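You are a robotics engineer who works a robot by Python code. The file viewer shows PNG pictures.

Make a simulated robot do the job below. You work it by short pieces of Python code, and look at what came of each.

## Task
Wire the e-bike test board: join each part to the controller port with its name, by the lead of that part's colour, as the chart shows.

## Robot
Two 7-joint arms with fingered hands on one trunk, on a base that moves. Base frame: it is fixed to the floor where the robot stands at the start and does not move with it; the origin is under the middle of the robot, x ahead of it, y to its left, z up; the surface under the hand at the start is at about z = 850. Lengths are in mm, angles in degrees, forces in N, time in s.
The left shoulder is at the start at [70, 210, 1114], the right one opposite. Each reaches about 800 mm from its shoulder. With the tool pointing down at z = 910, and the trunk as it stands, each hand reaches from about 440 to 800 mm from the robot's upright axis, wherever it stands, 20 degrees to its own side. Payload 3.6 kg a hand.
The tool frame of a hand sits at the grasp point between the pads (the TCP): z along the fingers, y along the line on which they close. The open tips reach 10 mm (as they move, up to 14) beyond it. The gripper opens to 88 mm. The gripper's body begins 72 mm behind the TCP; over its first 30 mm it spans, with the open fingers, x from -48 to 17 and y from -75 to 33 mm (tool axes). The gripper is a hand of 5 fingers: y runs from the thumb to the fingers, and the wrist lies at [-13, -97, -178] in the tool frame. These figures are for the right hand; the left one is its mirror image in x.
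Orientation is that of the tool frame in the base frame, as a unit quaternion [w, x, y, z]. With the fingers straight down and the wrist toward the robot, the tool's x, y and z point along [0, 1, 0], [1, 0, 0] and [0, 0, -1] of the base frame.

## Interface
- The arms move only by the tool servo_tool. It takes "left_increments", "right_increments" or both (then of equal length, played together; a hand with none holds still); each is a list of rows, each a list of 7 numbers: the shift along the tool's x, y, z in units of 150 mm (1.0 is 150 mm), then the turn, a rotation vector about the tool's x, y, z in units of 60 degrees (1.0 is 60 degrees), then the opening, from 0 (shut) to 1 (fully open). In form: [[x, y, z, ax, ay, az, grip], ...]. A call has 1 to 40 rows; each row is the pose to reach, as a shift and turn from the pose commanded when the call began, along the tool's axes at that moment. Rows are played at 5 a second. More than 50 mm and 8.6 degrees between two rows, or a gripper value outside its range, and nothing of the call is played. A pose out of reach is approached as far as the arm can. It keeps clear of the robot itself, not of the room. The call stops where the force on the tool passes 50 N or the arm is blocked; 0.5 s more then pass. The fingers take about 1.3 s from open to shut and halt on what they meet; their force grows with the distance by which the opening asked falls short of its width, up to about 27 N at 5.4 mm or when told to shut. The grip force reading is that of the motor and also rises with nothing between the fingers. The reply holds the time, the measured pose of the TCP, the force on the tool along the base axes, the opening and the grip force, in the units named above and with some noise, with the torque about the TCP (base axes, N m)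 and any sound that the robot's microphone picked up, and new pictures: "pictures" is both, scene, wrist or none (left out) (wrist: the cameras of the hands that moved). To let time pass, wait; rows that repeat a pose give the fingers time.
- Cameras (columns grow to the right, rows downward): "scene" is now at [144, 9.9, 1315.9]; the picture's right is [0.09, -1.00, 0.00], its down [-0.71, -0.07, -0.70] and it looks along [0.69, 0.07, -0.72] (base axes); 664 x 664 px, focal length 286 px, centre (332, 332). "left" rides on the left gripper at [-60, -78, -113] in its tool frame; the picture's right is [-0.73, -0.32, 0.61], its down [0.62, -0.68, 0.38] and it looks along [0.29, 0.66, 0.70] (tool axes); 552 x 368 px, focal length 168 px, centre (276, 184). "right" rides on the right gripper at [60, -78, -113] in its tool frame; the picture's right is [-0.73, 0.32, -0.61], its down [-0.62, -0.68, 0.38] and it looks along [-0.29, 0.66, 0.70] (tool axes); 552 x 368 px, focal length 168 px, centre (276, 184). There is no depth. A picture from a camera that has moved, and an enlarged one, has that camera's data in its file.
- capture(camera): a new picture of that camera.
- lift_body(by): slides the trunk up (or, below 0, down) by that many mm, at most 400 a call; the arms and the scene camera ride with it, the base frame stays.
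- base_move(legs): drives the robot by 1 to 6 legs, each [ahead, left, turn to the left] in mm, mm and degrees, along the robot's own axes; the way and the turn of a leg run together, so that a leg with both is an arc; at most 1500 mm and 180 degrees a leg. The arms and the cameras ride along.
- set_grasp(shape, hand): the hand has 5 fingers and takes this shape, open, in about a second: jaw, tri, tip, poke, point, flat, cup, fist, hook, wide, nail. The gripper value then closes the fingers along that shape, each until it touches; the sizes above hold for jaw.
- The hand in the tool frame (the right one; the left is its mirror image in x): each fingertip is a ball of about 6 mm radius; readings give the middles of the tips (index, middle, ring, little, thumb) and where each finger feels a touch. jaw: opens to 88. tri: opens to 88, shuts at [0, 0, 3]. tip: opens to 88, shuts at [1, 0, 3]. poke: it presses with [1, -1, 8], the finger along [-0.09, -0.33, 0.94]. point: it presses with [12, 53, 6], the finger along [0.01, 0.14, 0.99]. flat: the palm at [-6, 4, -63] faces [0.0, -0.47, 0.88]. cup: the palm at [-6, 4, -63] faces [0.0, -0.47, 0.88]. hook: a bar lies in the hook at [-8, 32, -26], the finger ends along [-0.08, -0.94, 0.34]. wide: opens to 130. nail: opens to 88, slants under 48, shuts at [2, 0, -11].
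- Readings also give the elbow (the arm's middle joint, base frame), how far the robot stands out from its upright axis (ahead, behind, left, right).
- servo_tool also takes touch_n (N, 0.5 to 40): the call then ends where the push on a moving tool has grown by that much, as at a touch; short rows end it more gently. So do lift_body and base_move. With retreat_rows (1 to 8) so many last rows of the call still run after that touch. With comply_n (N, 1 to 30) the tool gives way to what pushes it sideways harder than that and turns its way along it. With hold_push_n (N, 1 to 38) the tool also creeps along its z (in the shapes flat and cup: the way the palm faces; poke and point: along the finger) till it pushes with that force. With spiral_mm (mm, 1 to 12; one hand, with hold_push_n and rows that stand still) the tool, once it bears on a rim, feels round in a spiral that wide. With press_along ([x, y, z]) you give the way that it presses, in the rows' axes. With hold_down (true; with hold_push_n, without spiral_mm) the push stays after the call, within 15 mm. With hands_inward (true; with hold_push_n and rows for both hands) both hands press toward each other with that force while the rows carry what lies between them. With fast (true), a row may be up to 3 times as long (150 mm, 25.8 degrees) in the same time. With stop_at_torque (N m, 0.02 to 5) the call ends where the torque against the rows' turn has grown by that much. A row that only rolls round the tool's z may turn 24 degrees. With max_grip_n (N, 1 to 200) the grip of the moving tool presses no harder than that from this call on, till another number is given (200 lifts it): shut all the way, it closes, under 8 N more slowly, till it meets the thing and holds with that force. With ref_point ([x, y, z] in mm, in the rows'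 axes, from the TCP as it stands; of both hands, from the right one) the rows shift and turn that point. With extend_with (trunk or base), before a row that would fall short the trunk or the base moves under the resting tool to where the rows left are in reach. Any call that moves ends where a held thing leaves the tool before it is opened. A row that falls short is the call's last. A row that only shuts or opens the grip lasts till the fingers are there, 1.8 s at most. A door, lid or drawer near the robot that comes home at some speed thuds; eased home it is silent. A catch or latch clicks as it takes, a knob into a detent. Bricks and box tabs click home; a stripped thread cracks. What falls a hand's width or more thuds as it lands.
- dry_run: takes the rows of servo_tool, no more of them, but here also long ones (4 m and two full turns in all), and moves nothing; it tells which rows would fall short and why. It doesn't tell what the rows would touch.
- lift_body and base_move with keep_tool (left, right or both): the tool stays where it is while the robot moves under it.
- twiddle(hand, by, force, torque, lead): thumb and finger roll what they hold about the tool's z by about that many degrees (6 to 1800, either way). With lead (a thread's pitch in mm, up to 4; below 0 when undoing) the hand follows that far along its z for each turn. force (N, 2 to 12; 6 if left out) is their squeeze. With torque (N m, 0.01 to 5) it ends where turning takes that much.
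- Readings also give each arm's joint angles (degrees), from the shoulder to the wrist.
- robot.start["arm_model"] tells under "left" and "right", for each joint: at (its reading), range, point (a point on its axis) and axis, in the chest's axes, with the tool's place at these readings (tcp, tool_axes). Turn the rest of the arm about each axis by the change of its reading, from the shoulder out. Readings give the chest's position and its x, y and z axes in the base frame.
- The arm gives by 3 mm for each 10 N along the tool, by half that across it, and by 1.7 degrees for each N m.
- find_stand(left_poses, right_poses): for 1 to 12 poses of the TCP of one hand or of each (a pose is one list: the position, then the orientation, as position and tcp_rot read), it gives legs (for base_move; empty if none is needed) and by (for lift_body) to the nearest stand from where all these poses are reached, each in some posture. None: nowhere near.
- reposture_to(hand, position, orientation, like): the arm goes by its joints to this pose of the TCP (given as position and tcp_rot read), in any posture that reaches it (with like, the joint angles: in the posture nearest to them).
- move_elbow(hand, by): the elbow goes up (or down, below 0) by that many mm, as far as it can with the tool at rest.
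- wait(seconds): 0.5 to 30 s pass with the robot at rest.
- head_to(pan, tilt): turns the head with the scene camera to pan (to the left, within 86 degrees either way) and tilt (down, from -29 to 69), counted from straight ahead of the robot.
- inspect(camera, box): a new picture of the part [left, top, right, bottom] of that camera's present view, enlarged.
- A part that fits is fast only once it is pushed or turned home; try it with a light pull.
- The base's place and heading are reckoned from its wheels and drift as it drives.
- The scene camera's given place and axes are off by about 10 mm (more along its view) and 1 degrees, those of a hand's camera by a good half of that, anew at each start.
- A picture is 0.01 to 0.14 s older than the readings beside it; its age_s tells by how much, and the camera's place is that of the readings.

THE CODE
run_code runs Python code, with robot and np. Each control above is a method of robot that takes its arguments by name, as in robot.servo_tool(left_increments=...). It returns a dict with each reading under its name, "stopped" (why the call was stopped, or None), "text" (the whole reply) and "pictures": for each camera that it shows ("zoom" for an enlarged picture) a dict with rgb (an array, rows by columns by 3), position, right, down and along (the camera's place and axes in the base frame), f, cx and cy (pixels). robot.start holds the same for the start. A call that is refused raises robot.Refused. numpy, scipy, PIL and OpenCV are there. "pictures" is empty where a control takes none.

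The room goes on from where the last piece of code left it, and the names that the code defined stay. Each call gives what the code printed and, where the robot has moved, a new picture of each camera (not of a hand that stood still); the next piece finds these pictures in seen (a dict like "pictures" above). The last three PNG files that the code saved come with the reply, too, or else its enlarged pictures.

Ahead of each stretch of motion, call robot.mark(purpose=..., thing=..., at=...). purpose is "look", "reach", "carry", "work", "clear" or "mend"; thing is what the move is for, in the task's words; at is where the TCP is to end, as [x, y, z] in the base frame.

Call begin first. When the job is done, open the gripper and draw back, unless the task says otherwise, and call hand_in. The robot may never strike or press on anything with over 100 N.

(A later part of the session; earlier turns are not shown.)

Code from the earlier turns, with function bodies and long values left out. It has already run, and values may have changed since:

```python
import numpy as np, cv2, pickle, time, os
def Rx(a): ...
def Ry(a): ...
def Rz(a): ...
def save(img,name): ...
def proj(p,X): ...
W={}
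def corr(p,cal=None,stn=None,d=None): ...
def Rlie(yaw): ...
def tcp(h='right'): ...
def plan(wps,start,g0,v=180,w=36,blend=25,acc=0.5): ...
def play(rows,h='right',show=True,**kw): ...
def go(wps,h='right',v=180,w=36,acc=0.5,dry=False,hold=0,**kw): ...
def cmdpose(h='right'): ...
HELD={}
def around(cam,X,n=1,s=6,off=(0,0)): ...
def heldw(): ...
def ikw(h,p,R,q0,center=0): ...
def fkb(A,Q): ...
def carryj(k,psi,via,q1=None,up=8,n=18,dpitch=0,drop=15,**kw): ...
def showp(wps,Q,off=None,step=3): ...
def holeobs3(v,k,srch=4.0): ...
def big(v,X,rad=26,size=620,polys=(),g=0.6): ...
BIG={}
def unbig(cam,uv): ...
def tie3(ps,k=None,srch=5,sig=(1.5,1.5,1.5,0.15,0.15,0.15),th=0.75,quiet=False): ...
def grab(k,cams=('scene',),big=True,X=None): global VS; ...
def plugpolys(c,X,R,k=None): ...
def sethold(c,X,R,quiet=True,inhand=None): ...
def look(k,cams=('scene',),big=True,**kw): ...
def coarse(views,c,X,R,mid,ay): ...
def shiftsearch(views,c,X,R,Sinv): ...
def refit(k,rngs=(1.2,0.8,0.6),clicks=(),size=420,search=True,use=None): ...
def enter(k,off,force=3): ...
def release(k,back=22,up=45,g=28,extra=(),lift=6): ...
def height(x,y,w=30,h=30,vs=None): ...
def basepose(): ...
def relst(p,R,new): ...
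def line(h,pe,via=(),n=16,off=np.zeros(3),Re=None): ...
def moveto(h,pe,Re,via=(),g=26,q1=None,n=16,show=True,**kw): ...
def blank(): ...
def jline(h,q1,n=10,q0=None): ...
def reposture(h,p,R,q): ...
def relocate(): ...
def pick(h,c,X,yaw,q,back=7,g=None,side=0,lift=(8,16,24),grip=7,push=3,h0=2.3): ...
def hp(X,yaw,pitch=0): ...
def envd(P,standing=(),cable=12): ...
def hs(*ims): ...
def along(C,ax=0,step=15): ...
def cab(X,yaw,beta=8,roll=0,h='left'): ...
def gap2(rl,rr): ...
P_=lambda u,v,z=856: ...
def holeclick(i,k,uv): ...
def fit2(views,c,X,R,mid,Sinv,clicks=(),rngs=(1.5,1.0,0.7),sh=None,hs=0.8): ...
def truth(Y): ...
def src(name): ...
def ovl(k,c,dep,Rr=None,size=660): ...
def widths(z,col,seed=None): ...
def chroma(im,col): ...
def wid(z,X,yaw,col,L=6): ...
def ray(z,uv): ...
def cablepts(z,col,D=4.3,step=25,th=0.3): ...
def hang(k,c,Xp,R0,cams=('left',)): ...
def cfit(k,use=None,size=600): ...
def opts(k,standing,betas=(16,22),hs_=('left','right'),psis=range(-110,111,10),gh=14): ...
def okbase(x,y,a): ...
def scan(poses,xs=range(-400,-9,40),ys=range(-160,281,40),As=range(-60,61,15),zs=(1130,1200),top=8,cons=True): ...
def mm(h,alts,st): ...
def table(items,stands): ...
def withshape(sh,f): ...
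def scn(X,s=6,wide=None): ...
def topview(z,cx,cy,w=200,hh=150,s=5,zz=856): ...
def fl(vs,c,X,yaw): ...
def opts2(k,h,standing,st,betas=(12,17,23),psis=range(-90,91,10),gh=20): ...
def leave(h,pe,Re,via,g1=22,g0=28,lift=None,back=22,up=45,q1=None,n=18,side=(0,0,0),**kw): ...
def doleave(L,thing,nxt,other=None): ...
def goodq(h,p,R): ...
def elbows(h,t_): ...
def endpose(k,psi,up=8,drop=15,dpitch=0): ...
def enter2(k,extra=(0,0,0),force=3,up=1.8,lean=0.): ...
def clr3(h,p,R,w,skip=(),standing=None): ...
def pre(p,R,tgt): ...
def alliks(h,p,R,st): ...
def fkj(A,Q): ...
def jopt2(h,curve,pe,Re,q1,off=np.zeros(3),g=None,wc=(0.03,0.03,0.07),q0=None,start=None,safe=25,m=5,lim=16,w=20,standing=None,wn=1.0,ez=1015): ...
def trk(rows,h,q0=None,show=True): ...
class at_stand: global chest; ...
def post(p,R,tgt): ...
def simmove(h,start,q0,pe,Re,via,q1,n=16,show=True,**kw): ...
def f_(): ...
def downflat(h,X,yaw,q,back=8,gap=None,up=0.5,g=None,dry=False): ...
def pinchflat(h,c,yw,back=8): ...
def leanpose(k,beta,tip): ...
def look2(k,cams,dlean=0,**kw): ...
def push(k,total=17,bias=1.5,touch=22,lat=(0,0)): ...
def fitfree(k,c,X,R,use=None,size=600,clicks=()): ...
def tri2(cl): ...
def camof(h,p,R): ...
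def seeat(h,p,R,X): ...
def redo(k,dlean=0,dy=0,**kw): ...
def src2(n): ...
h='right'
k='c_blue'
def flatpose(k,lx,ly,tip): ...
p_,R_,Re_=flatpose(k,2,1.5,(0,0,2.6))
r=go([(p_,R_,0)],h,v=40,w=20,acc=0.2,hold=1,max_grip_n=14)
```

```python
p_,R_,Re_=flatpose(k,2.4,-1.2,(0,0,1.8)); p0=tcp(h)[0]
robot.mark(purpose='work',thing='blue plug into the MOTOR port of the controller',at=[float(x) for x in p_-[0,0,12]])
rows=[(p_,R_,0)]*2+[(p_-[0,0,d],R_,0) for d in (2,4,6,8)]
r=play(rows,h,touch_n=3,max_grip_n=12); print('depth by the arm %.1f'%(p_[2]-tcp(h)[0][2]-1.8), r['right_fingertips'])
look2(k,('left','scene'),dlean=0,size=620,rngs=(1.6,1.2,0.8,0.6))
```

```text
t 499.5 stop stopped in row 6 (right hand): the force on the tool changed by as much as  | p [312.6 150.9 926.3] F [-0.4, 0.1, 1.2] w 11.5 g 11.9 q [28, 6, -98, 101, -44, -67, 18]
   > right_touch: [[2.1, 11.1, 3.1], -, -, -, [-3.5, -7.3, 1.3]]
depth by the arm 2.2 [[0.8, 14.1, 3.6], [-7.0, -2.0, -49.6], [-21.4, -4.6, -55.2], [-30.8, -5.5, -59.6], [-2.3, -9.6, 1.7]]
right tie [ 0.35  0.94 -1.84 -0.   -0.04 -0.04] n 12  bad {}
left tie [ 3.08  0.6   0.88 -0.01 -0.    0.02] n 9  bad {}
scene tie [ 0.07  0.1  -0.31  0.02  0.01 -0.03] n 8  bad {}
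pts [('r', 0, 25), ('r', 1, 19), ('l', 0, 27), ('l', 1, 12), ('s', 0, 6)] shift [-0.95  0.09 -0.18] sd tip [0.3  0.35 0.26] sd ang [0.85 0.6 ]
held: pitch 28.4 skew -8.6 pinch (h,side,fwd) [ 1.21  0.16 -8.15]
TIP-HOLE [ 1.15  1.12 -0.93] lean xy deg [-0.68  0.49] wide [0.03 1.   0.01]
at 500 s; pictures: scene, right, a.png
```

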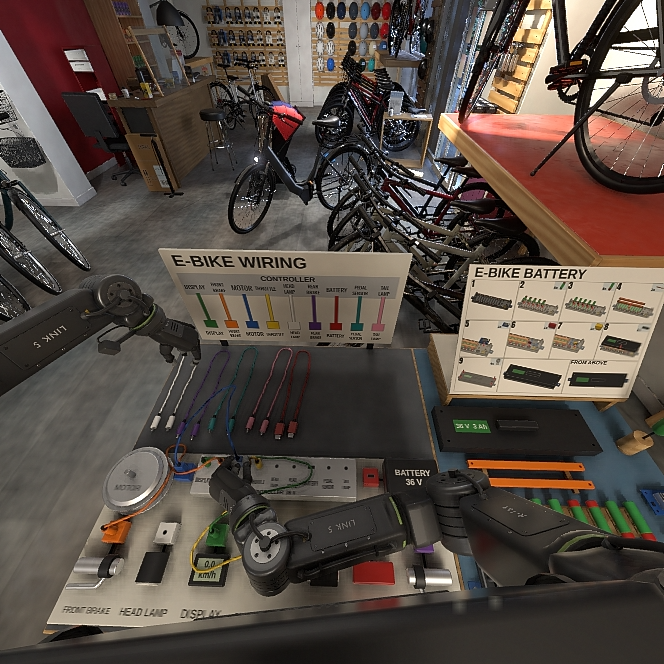

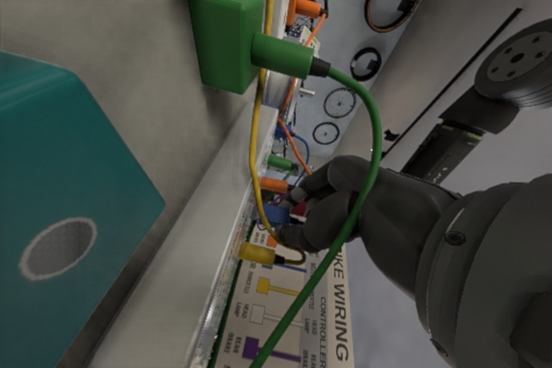

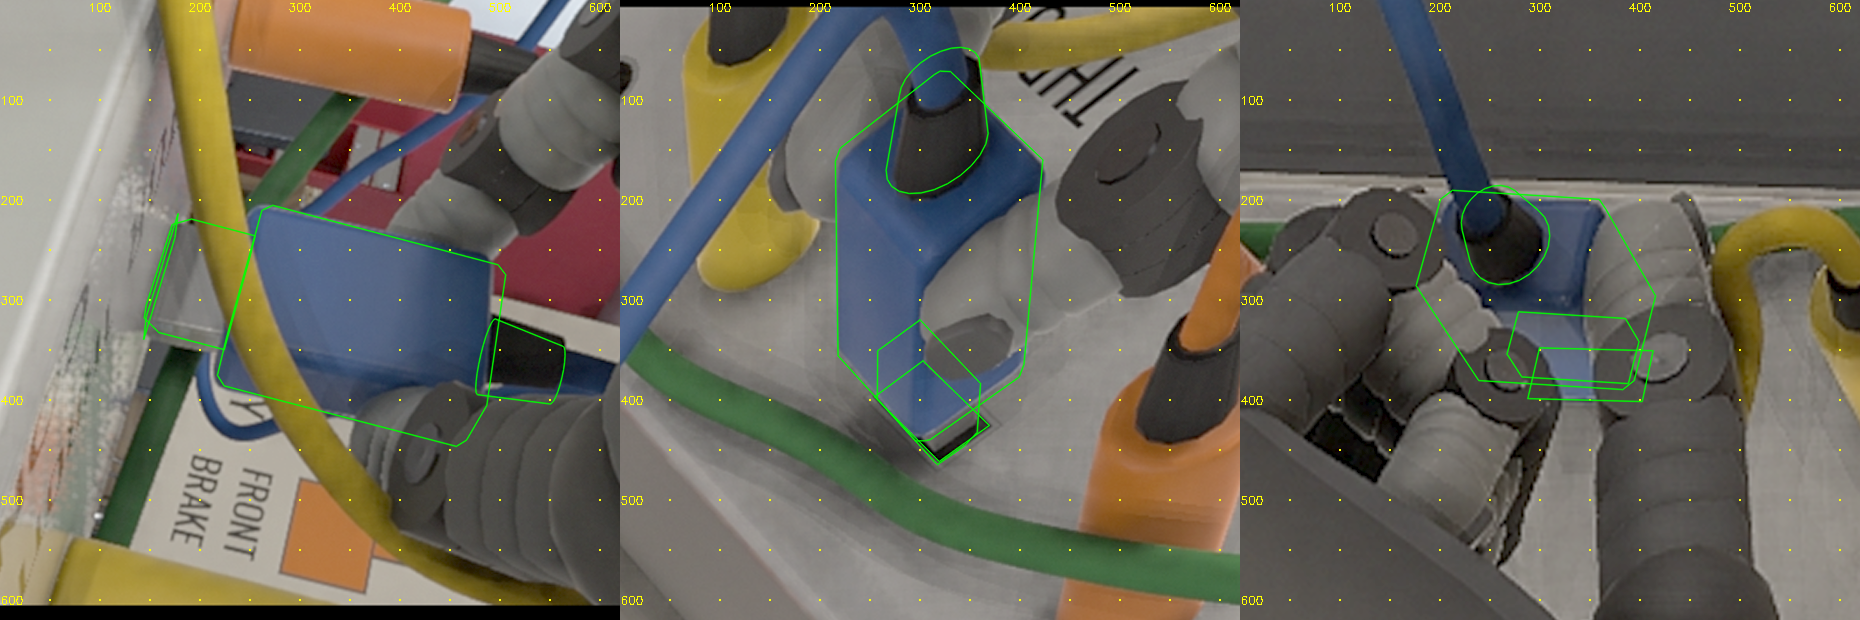

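```python
vr=corr(around('right',W[k]+[0,0,4],1,6)); 
save(hs(big(VS[0],W[k]+[0,0,4],rad=13,size=800,g=0.7),big(VS[1],W[k]+[0,0,4],rad=13,size=800,g=0.7)),'a')
sl_=W[k]+np.array([[x*2.7,y*6.4,0] for x in(-1,1) for y in(-1,1)])
for v in VS[:2]:
    M=BIG[v['cam']]; print(v['cam'],v['position'],[(proj(v,s_)*M[0,0]+M[:,2]).round(0).tolist() for s_ in sl_])
```

```text
right [171.6   79.38 908.05] [[230.0, 507.0], [337.0, 163.0], [222.0, 582.0], [327.0, 243.0]]
left [ 420.13  320.96 1134.13] [[366.0, 316.0], [601.0, 545.0], [194.0, 443.0], [423.0, 673.0]]
at 500 s; pictures: a.png
```

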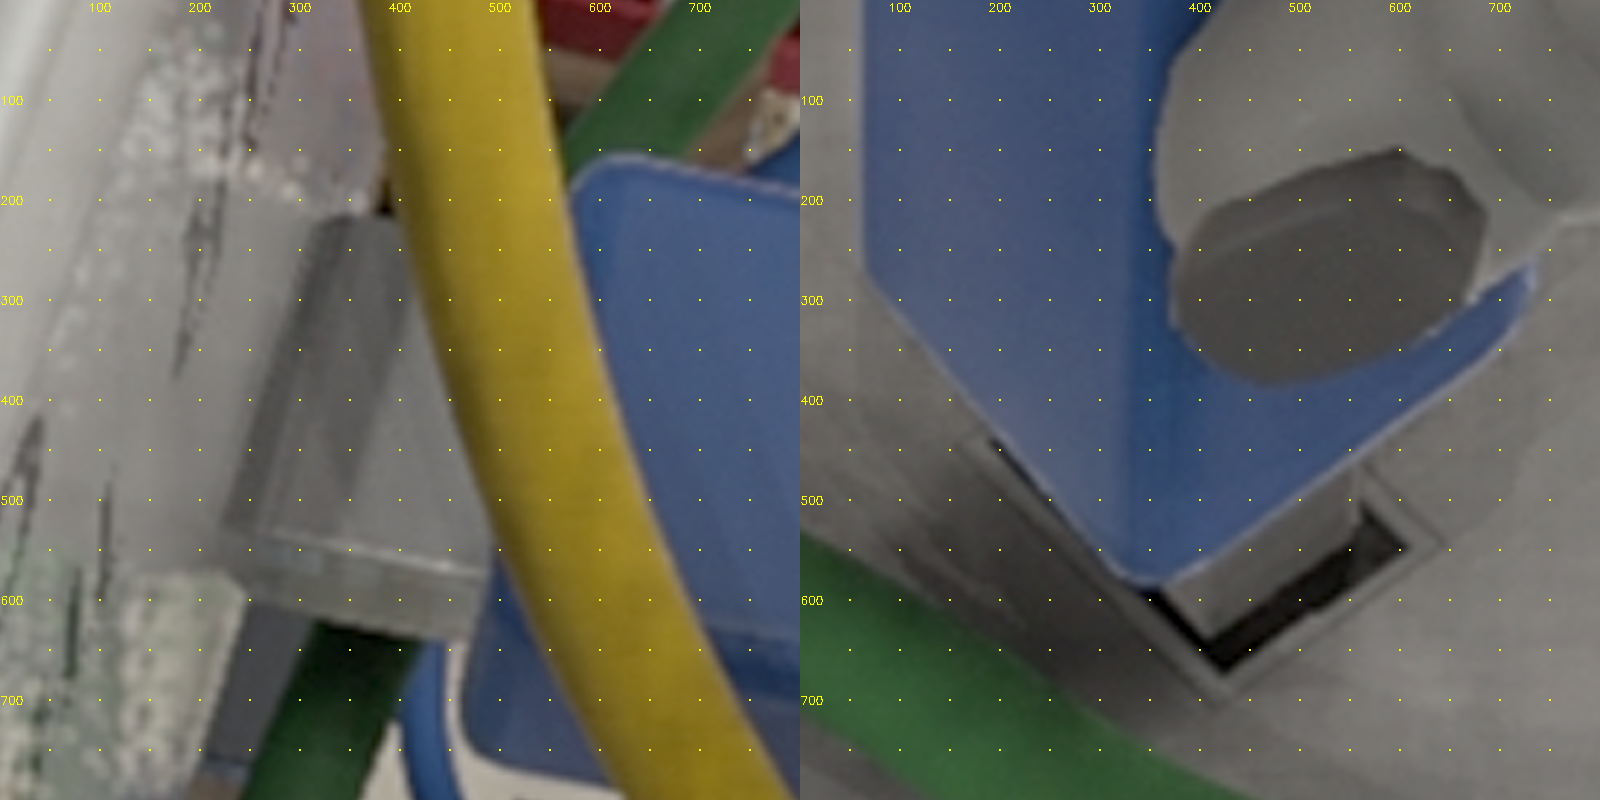

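```python
p,R=cmdpose(h); p0=tcp(h)[0]; print(p,p0)
rows=[(p+[0.2,1.0,0.3],R,0)]+[(p+[0.2,1.0,-d],R,0) for d in (1,2.5,4,5.5)]
r=play(rows,h,touch_n=4,max_grip_n=12); print('went %.1f'%(p0[2]-tcp(h)[0][2]), r['right_fingertips'])
grab(k,('left','scene')); Xw,Rw=fitfree(k,'blue',W[k]+[0,0,23.2-3.8],Ry(-90)@Rlie(0))
```

```text
[312.59 150.94 926.3 ] [312.59 150.94 926.3 ]
t 501.1 stop stopped in row 5 (right hand): the force on the tool changed by as much as  | p [313.9 151.  925. ] F [0.8, 1.9, 2.1] w 11.5 g 12.3 q [28, 6, -98, 100, -45, -67, 18]
   > right_touch: [[1.0, 11.2, 4.3], -, -, -, [-3.4, -6.3, 2.3]]
went 1.3 [[0.8, 14.1, 3.6], [-7.0, -2.0, -49.6], [-21.4, -4.6, -55.2], [-30.8, -5.5, -59.6], [-4.0, -10.0, 2.3]]
right tie [ 0.25  1.22  0.34 -0.05 -0.05 -0.1 ] n 11  bad {}
left tie [ 3.08  0.56  0.9  -0.01 -0.    0.02] n 9  bad {}
scene tie [ 0.04  0.11 -0.21  0.01  0.   -0.03] n 7  bad {}
fit pts [('r', 0, 36), ('r', 1, 24), ('l', 0, 26), ('l', 1, 9), ('s', 0, 9)] shift [0.11 0.75 1.5 ] sd [0.67 0.36 0.14 0.46 0.36]
TIP-HOLE [ 0.33 -0.33 -1.73] lean xy [-2.48 -4.24] wide [-0.01  1.   -0.07] tips [[-1.2, 11.4, -11.4], [-0.4, -13.2, -10.6]]
at 501 s; pictures: scene, a.png
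```

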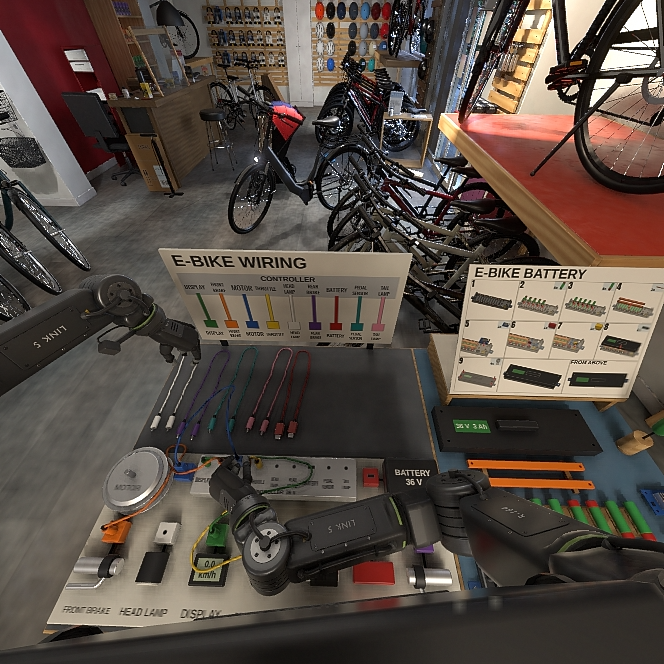

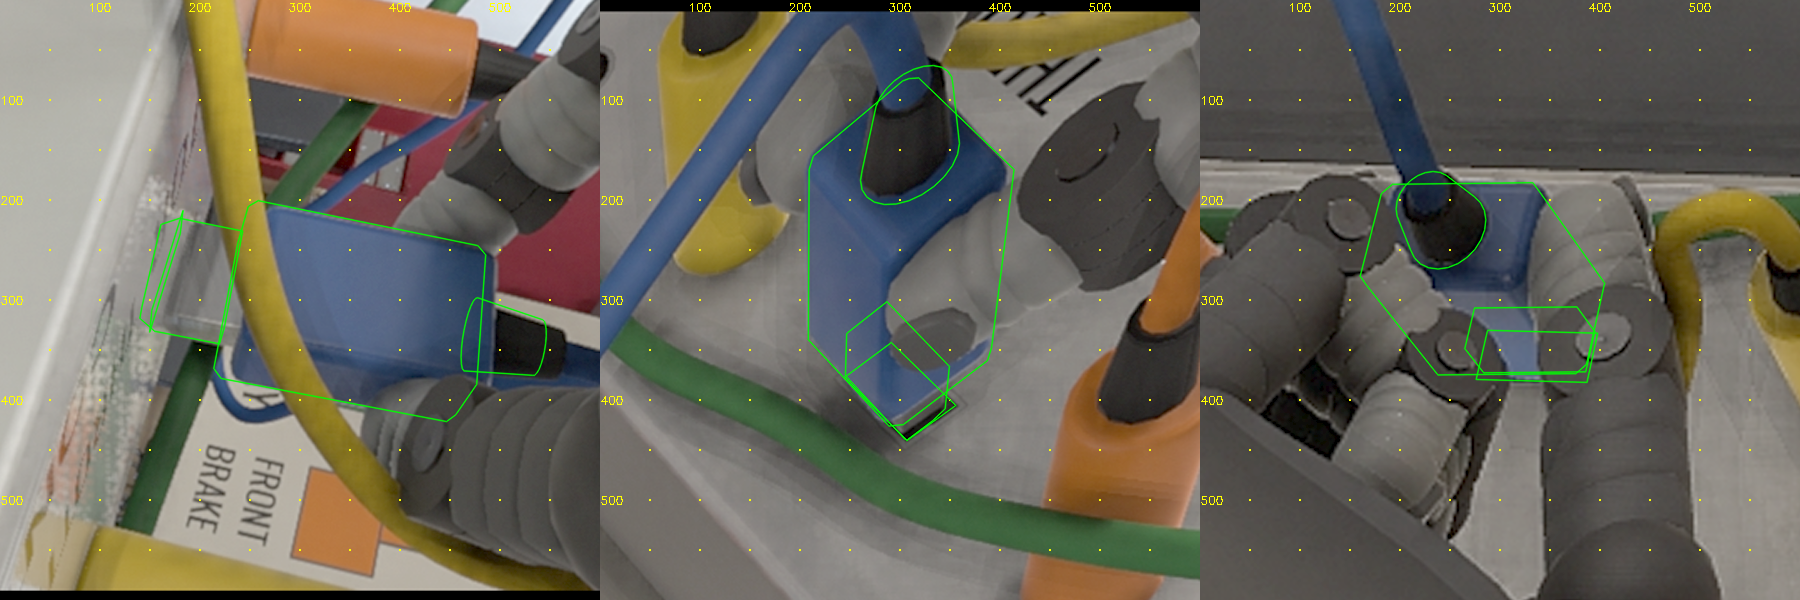

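```python
p,R=cmdpose(h); print(p)
r=play([(p+[-0.3,0.2,3.0],R,0)]*2,h,max_grip_n=12); print(r['right_fingertips'])
look2(k,('left','scene'),dlean=0,size=620,rngs=(1.6,1.2,0.8,0.6))
save(hs(big(VS[0],W[k]+[0,0,4],rad=13,size=800,g=0.7),big(VS[1],W[k]+[0,0,4],rad=13,size=800,g=0.7)),'b')
for v in VS[:2]:
    M=BIG[v['cam']]; print(v['cam'],v['position'],[(proj(v,s_)*M[0,0]+M[:,2]).round(0).tolist() for s_ in sl_])
```

```text
[313.89 151.04 925.  ]
t 501.8 stop  | p [313.6 150.4 927.9] F [-0.5, -0.2, 0.9] w 11.5 g 12.2 q [28, 6, -98, 101, -44, -67, 17]
   > right_touch: [[0.9, 11.5, 4.1], -, -, -, [-1.8, -8.0, 1.5]]
[[2.5, 13.1, 3.5], [-7.0, -2.0, -49.6], [-21.4, -4.6, -55.2], [-30.8, -5.5, -59.6], [-2.5, -10.4, 1.9]]
right tie [ 0.54  1.97 -0.36 -0.08 -0.12 -0.08] n 12  bad {}
left tie [ 3.11  0.6   0.85 -0.01  0.    0.02] n 9  bad {}
scene tie [ 0.06  0.14 -0.32  0.02  0.   -0.03] n 8  bad {}
pts [('r', 0, 31), ('r', 1, 24), ('l', 0, 36), ('l', 1, 11), ('s', 0, 9)] shift [-0.52 -0.24  0.05] sd tip [0.27 0.34 0.24] sd ang [0.82 0.52]
held: pitch 26.8 skew -9.3 pinch (h,side,fwd) [ 0.57 -0.38 -8.65]
TIP-HOLE [ 0.45 -0.41 -0.54] lean xy deg [-2.18 -0.15] wide [ 0.04  1.   -0.  ]
right [172.27  78.81 909.45] [[229.0, 506.0], [337.0, 164.0], [222.0, 582.0], [328.0, 245.0]]
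left [ 420.06  320.96 1134.3 ] [[366.0, 316.0], [601.0, 545.0], [194.0, 443.0], [423.0, 673.0]]
at 502 s; pictures: scene, a.png, b.png
```

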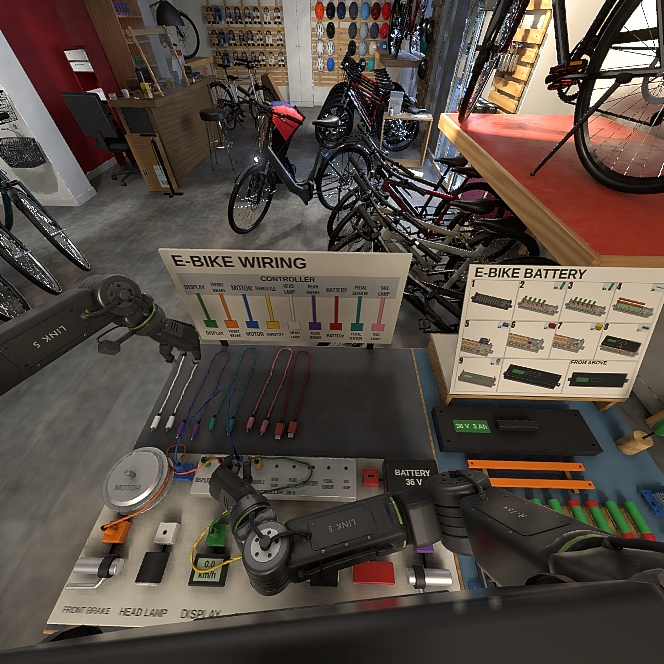

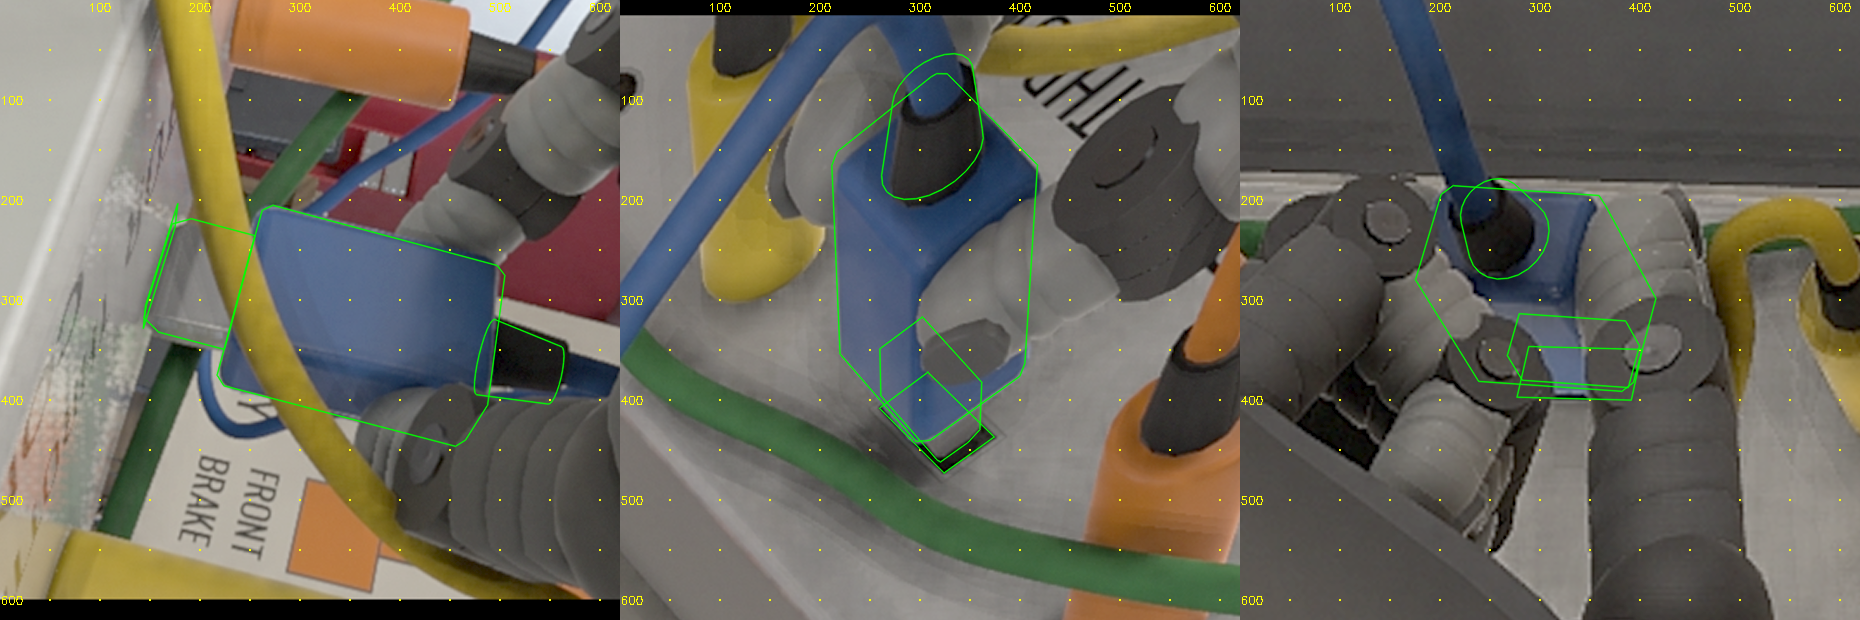

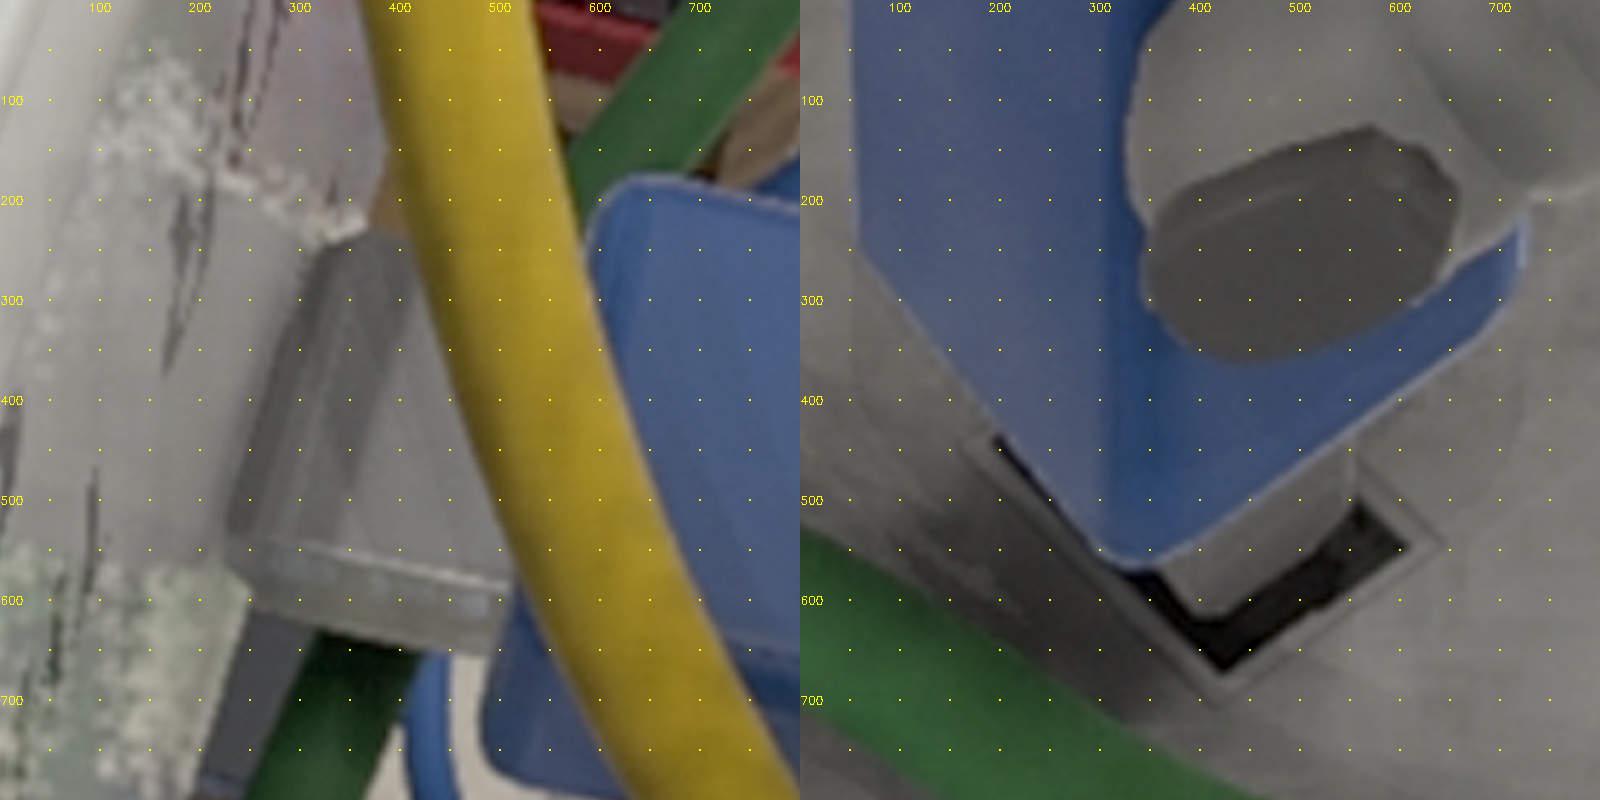

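```python
p,R=cmdpose(h); Xc=heldw()[0]; Q=Rz(1.5); p1=Xc+Q@(p-Xc)+[-0.5,1.2,0]; R1=Q@R; p0=tcp(h)[0]
rows=[(p1+[0,0,0.8],R1,0)]*2+[(p1-[0,0,d],R1,0) for d in (0.7,2.2,3.7,5.2,6.5)]
r=play(rows,h,touch_n=3.5,max_grip_n=12); print('went %.1f'%(p0[2]-tcp(h)[0][2]), r['right_fingertips'])
look2(k,('left','scene'),dlean=0,size=620,rngs=(1.6,1.2,0.8,0.6))
save(hs(big(VS[0],W[k]+[0,0,4],rad=13,size=800,g=0.7),big(VS[1],W[k]+[0,0,4],rad=13,size=800,g=0.7)),'b')
```

```text
t 503.9 stop stopped in row 7 (right hand): the force on the tool changed by as much as  | p [313.1 154.1 924.9] F [-0.1, -0.4, 0.5] w 11.5 g 12.0 q [28, 6, -98, 101, -44, -66, 17]
   > right_touch: [[0.6, 11.1, 3.3], -, -, -, [-4.0, -7.0, 1.2]]
went 3.0 [[2.5, 13.1, 3.5], [-7.0, -2.0, -49.6], [-21.4, -4.6, -55.2], [-30.8, -5.5, -59.6], [-4.3, -10.3, 1.8]]
right tie [ 1.36  1.97 -0.74 -0.08 -0.08  0.  ] n 9  bad {}
left tie [ 3.08  0.56  0.88 -0.01 -0.    0.02] n 9  bad {}
scene tie [ 0.05  0.12 -0.28  0.01  0.01 -0.03] n 8  bad {}
pts [('r', 0, 38), ('r', 1, 11), ('l', 0, 28), ('l', 1, 8), ('s', 0, 6)] shift [-0.71 -0.18  0.01] sd tip [0.29 0.39 0.22] sd ang [0.87 0.59]
held: pitch 28.3 skew -11.2 pinch (h,side,fwd) [ 0.55 -0.43 -9.47]
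TIP-HOLE [ 0.21  0.92 -3.12] lean xy deg [-0.74 -2.25] wide [ 0.01  1.   -0.04]
at 504 s; pictures: scene, a.png, b.png
```

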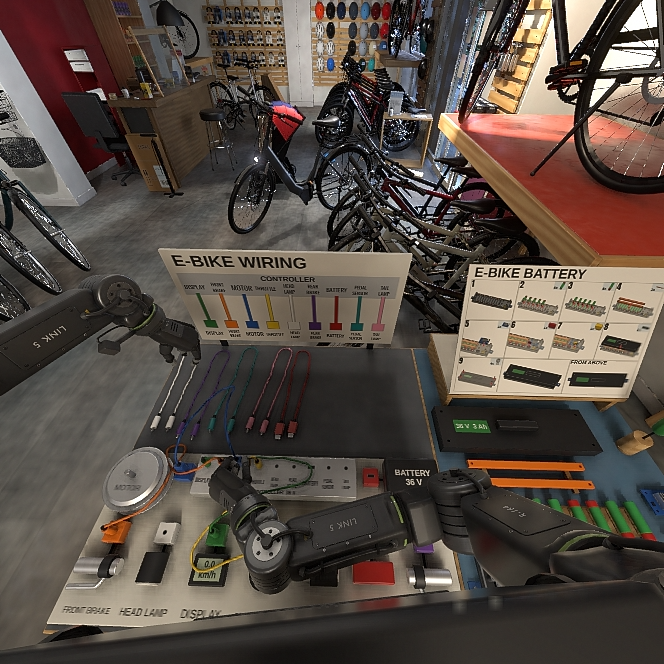

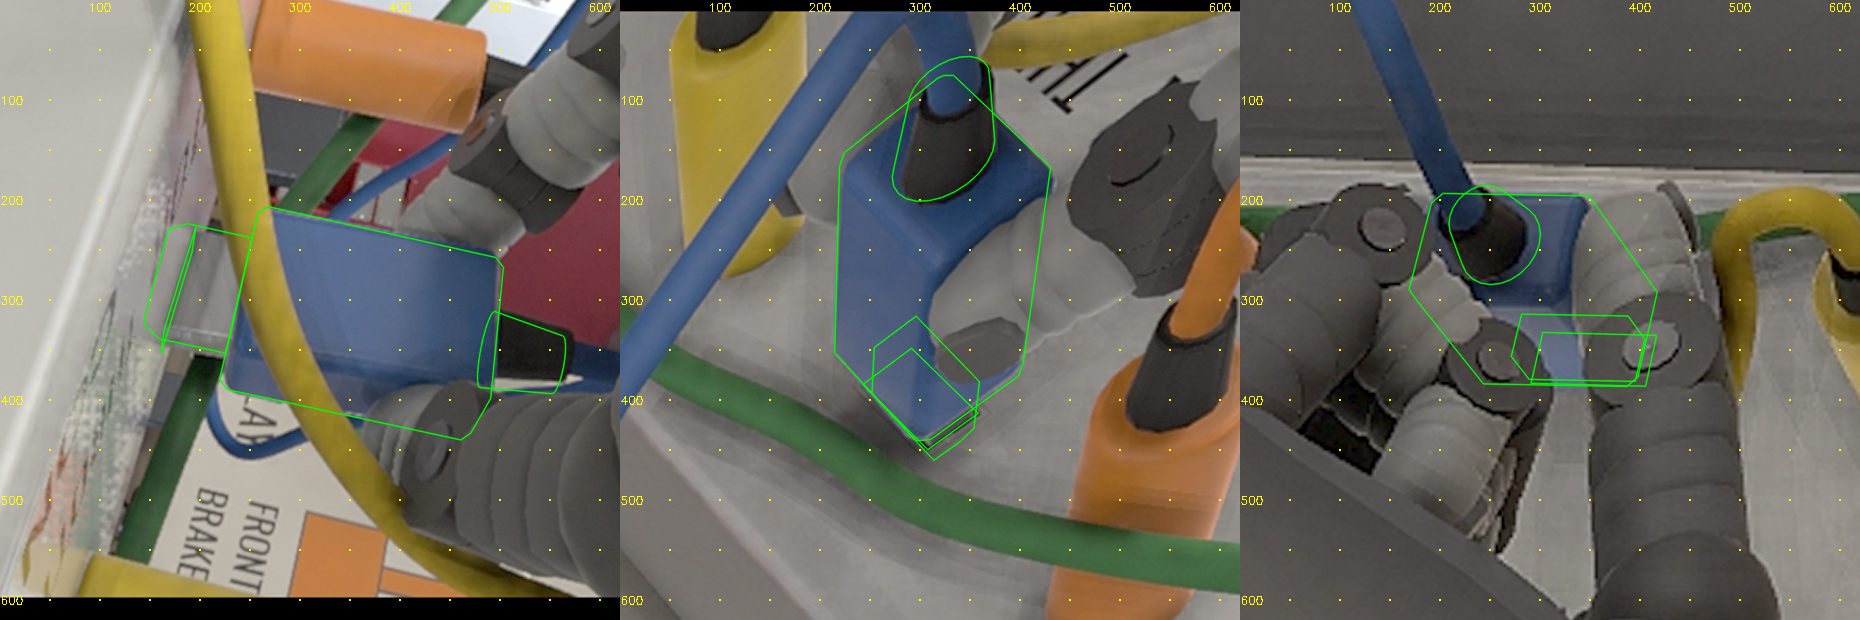

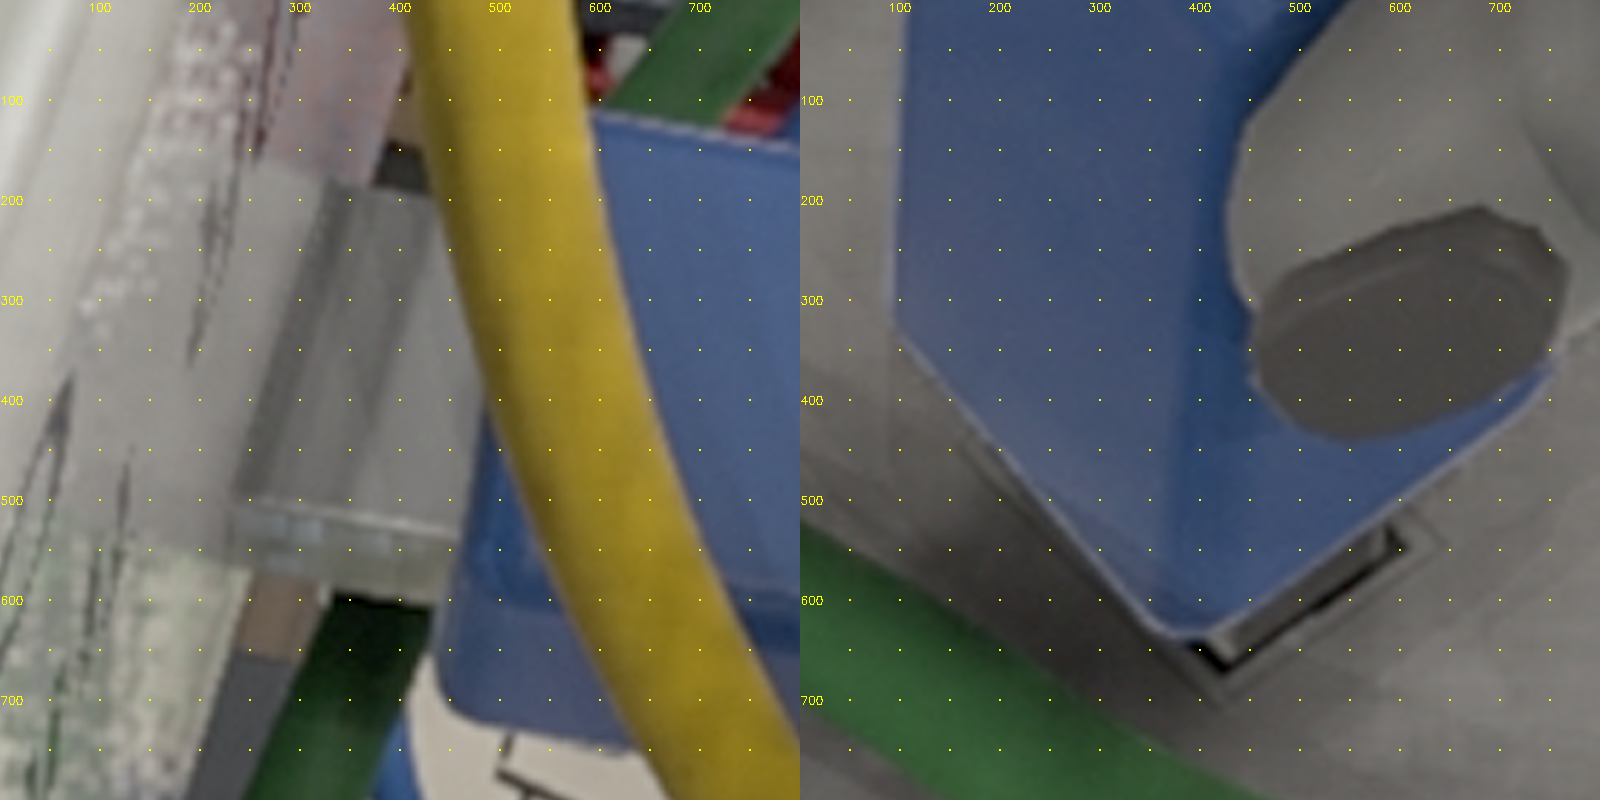

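```python
p,R=cmdpose(h); p0=tcp(h)[0]
rows=[(p+[-0.1*d,-min(1.8,0.6*d),-d],R,0) for d in (1,2.5,4,5.5,7)]
r=play(rows,h,touch_n=6,max_grip_n=14); print('went %.1f'%(p0[2]-tcp(h)[0][2]), r['right_fingertips'])
look2(k,('left','scene'),dlean=0,size=620,rngs=(1.6,1.2,0.8,0.6))
save(hs(big(VS[0],W[k]+[0,0,4],rad=13,size=800,g=0.7),big(VS[1],W[k]+[0,0,4],rad=13,size=800,g=0.7)),'b')
```

```text
t 505.4 stop stopped in row 5 (right hand): the force on the tool changed by as much as  | p [312.9 151.3 922.7] F [-0.1, 2.9, 1.6] w 11.5 g 13.8 q [28, 6, -98, 101, -45, -65, 18]
   > right_touch: [[1.2, 11.3, 4.3], -, -, -, [-2.8, -5.5, 2.0]]
went 2.2 [[1.2, 13.0, 4.2], [-7.0, -2.0, -49.6], [-21.4, -4.6, -55.2], [-30.8, -5.5, -59.6], [-4.3, -10.3, 1.8]]
right tie [ 0.26  0.95  0.22  0.01 -0.02  0.07] n 6  bad {}
left tie [ 3.12  0.53  0.94 -0.01 -0.01  0.02] n 9  bad {}
scene tie [ 0.07  0.09 -0.27  0.01  0.01 -0.03] n 8  bad {}
pts [('r', 0, 24), ('r', 1, 25), ('l', 0, 31), ('l', 1, 6), ('s', 0, 7)] shift [-0.74  0.22  0.18] sd tip [0.31 0.42 0.35] sd ang [0.85 0.55]
held: pitch 27.9 skew -10.4 pinch (h,side,fwd) [ 0.59 -0.5  -9.17]
TIP-HOLE [ 0.18  0.16 -3.46] lean xy deg [-1.14 -1.17] wide [-0.    1.   -0.02]
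at 505 s; pictures: scene, a.png, b.png
```

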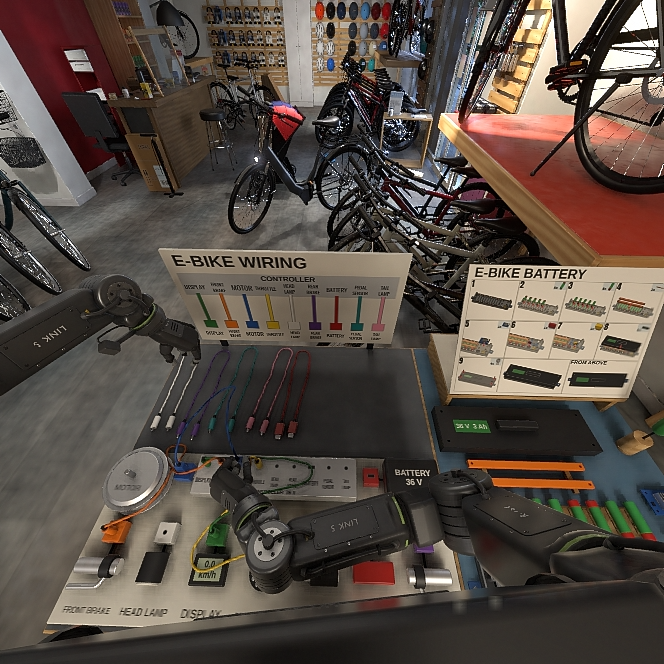

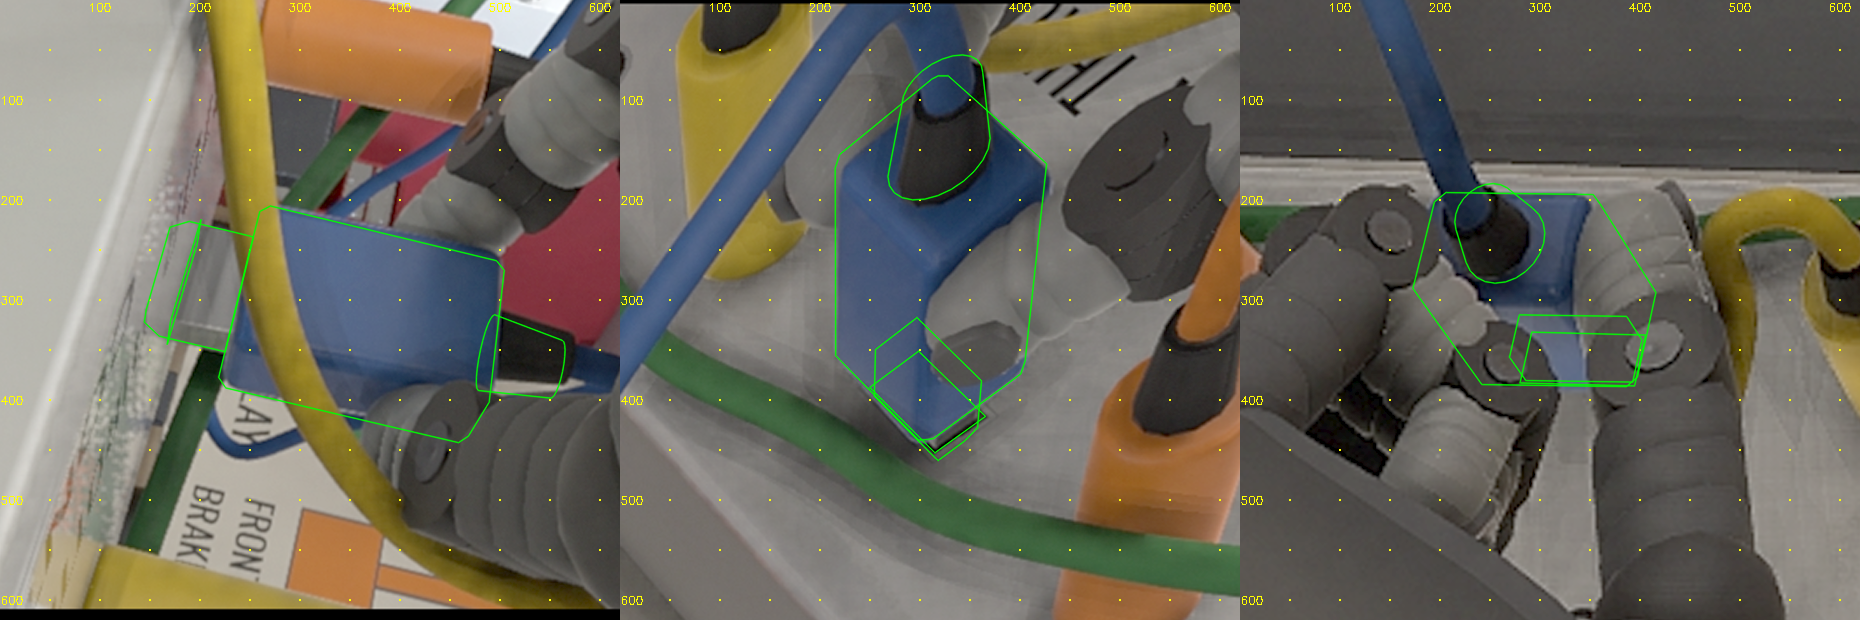

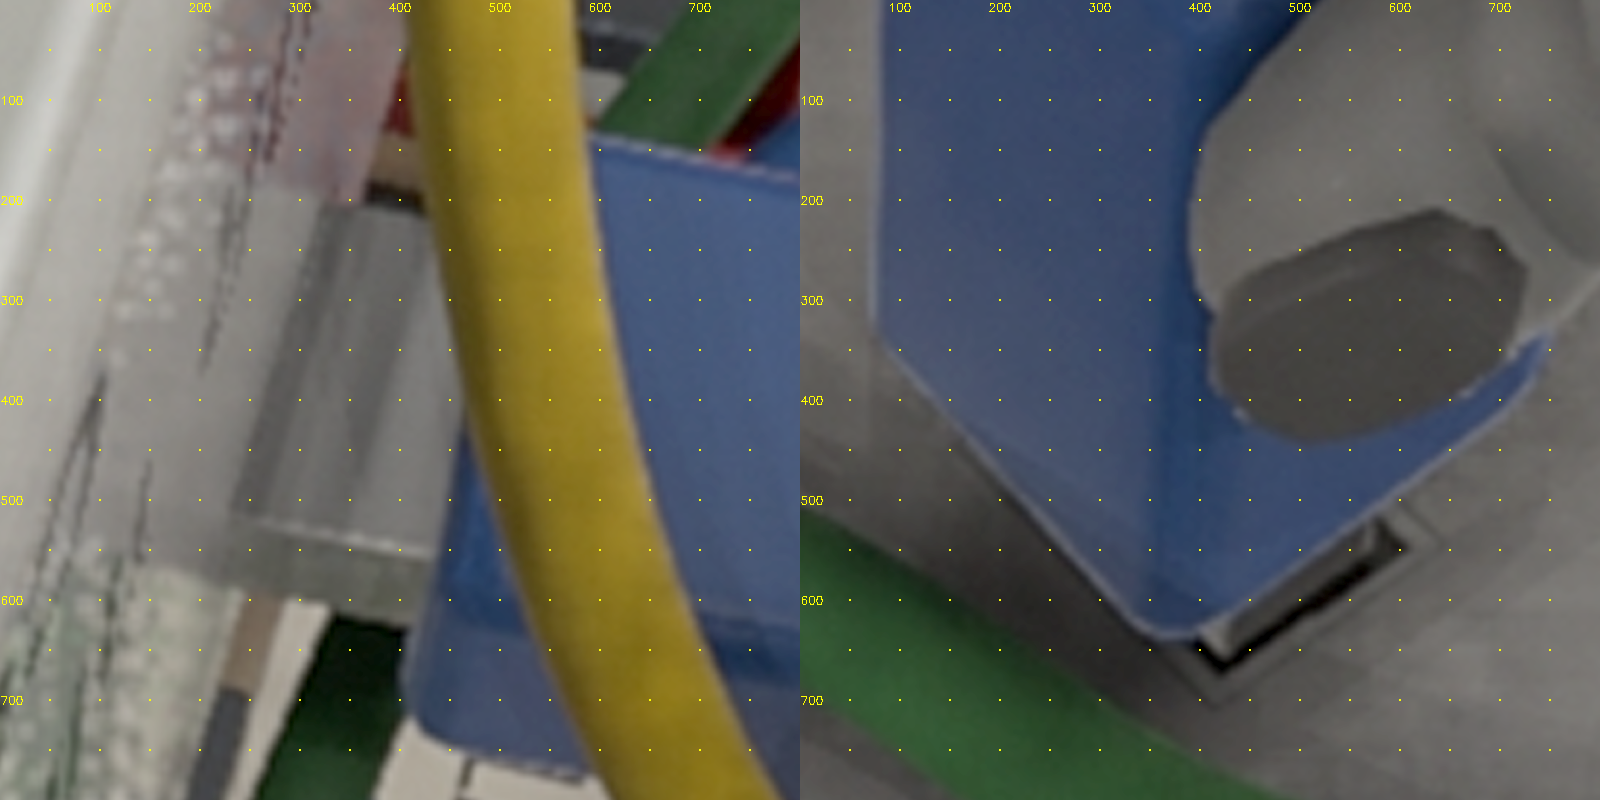

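```python
p,R=cmdpose(h); p0=tcp(h)[0]
rows=[(p+[-0.04*d,-min(1.0,0.15*d),-d],R,0) for d in (0.7,2.5,5,7.5,10,12.5,15)]
r=play(rows,h,touch_n=20,max_grip_n=19); print('went %.1f'%(p0[2]-tcp(h)[0][2]), r['right_fingertips'],'snap' in r['text'])
grab(k,('left','scene')); ovl(k,'blue',9.2)
```

```text
t 507.4 stop  | p [310.6 152.2 912.8] F [0.0, 1.8, 16.1] w 10.8 g 18.9 q [27, 6, -98, 98, -47, -64, 20]
   > right_touch: [[0.0, 12.2, 4.3], -, -, -, [-7.2, -5.2, 1.2]]
   > heard: snap
went 9.9 [[0.2, 13.0, 3.6], [-7.0, -2.0, -49.6], [-21.4, -4.6, -55.2], [-30.8, -5.5, -59.6], [-8.0, -7.5, 1.6]] True
right tie [-0.4   1.45 -0.95 -0.   -0.02 -0.11] n 7  bad {}
left tie [ 3.    0.6   0.93 -0.01 -0.01  0.03] n 9  bad {}
scene tie [ 0.05  0.1  -0.21  0.01 -0.   -0.02] n 7  bad {}
at 507 s; pictures: scene, right, a.png
```

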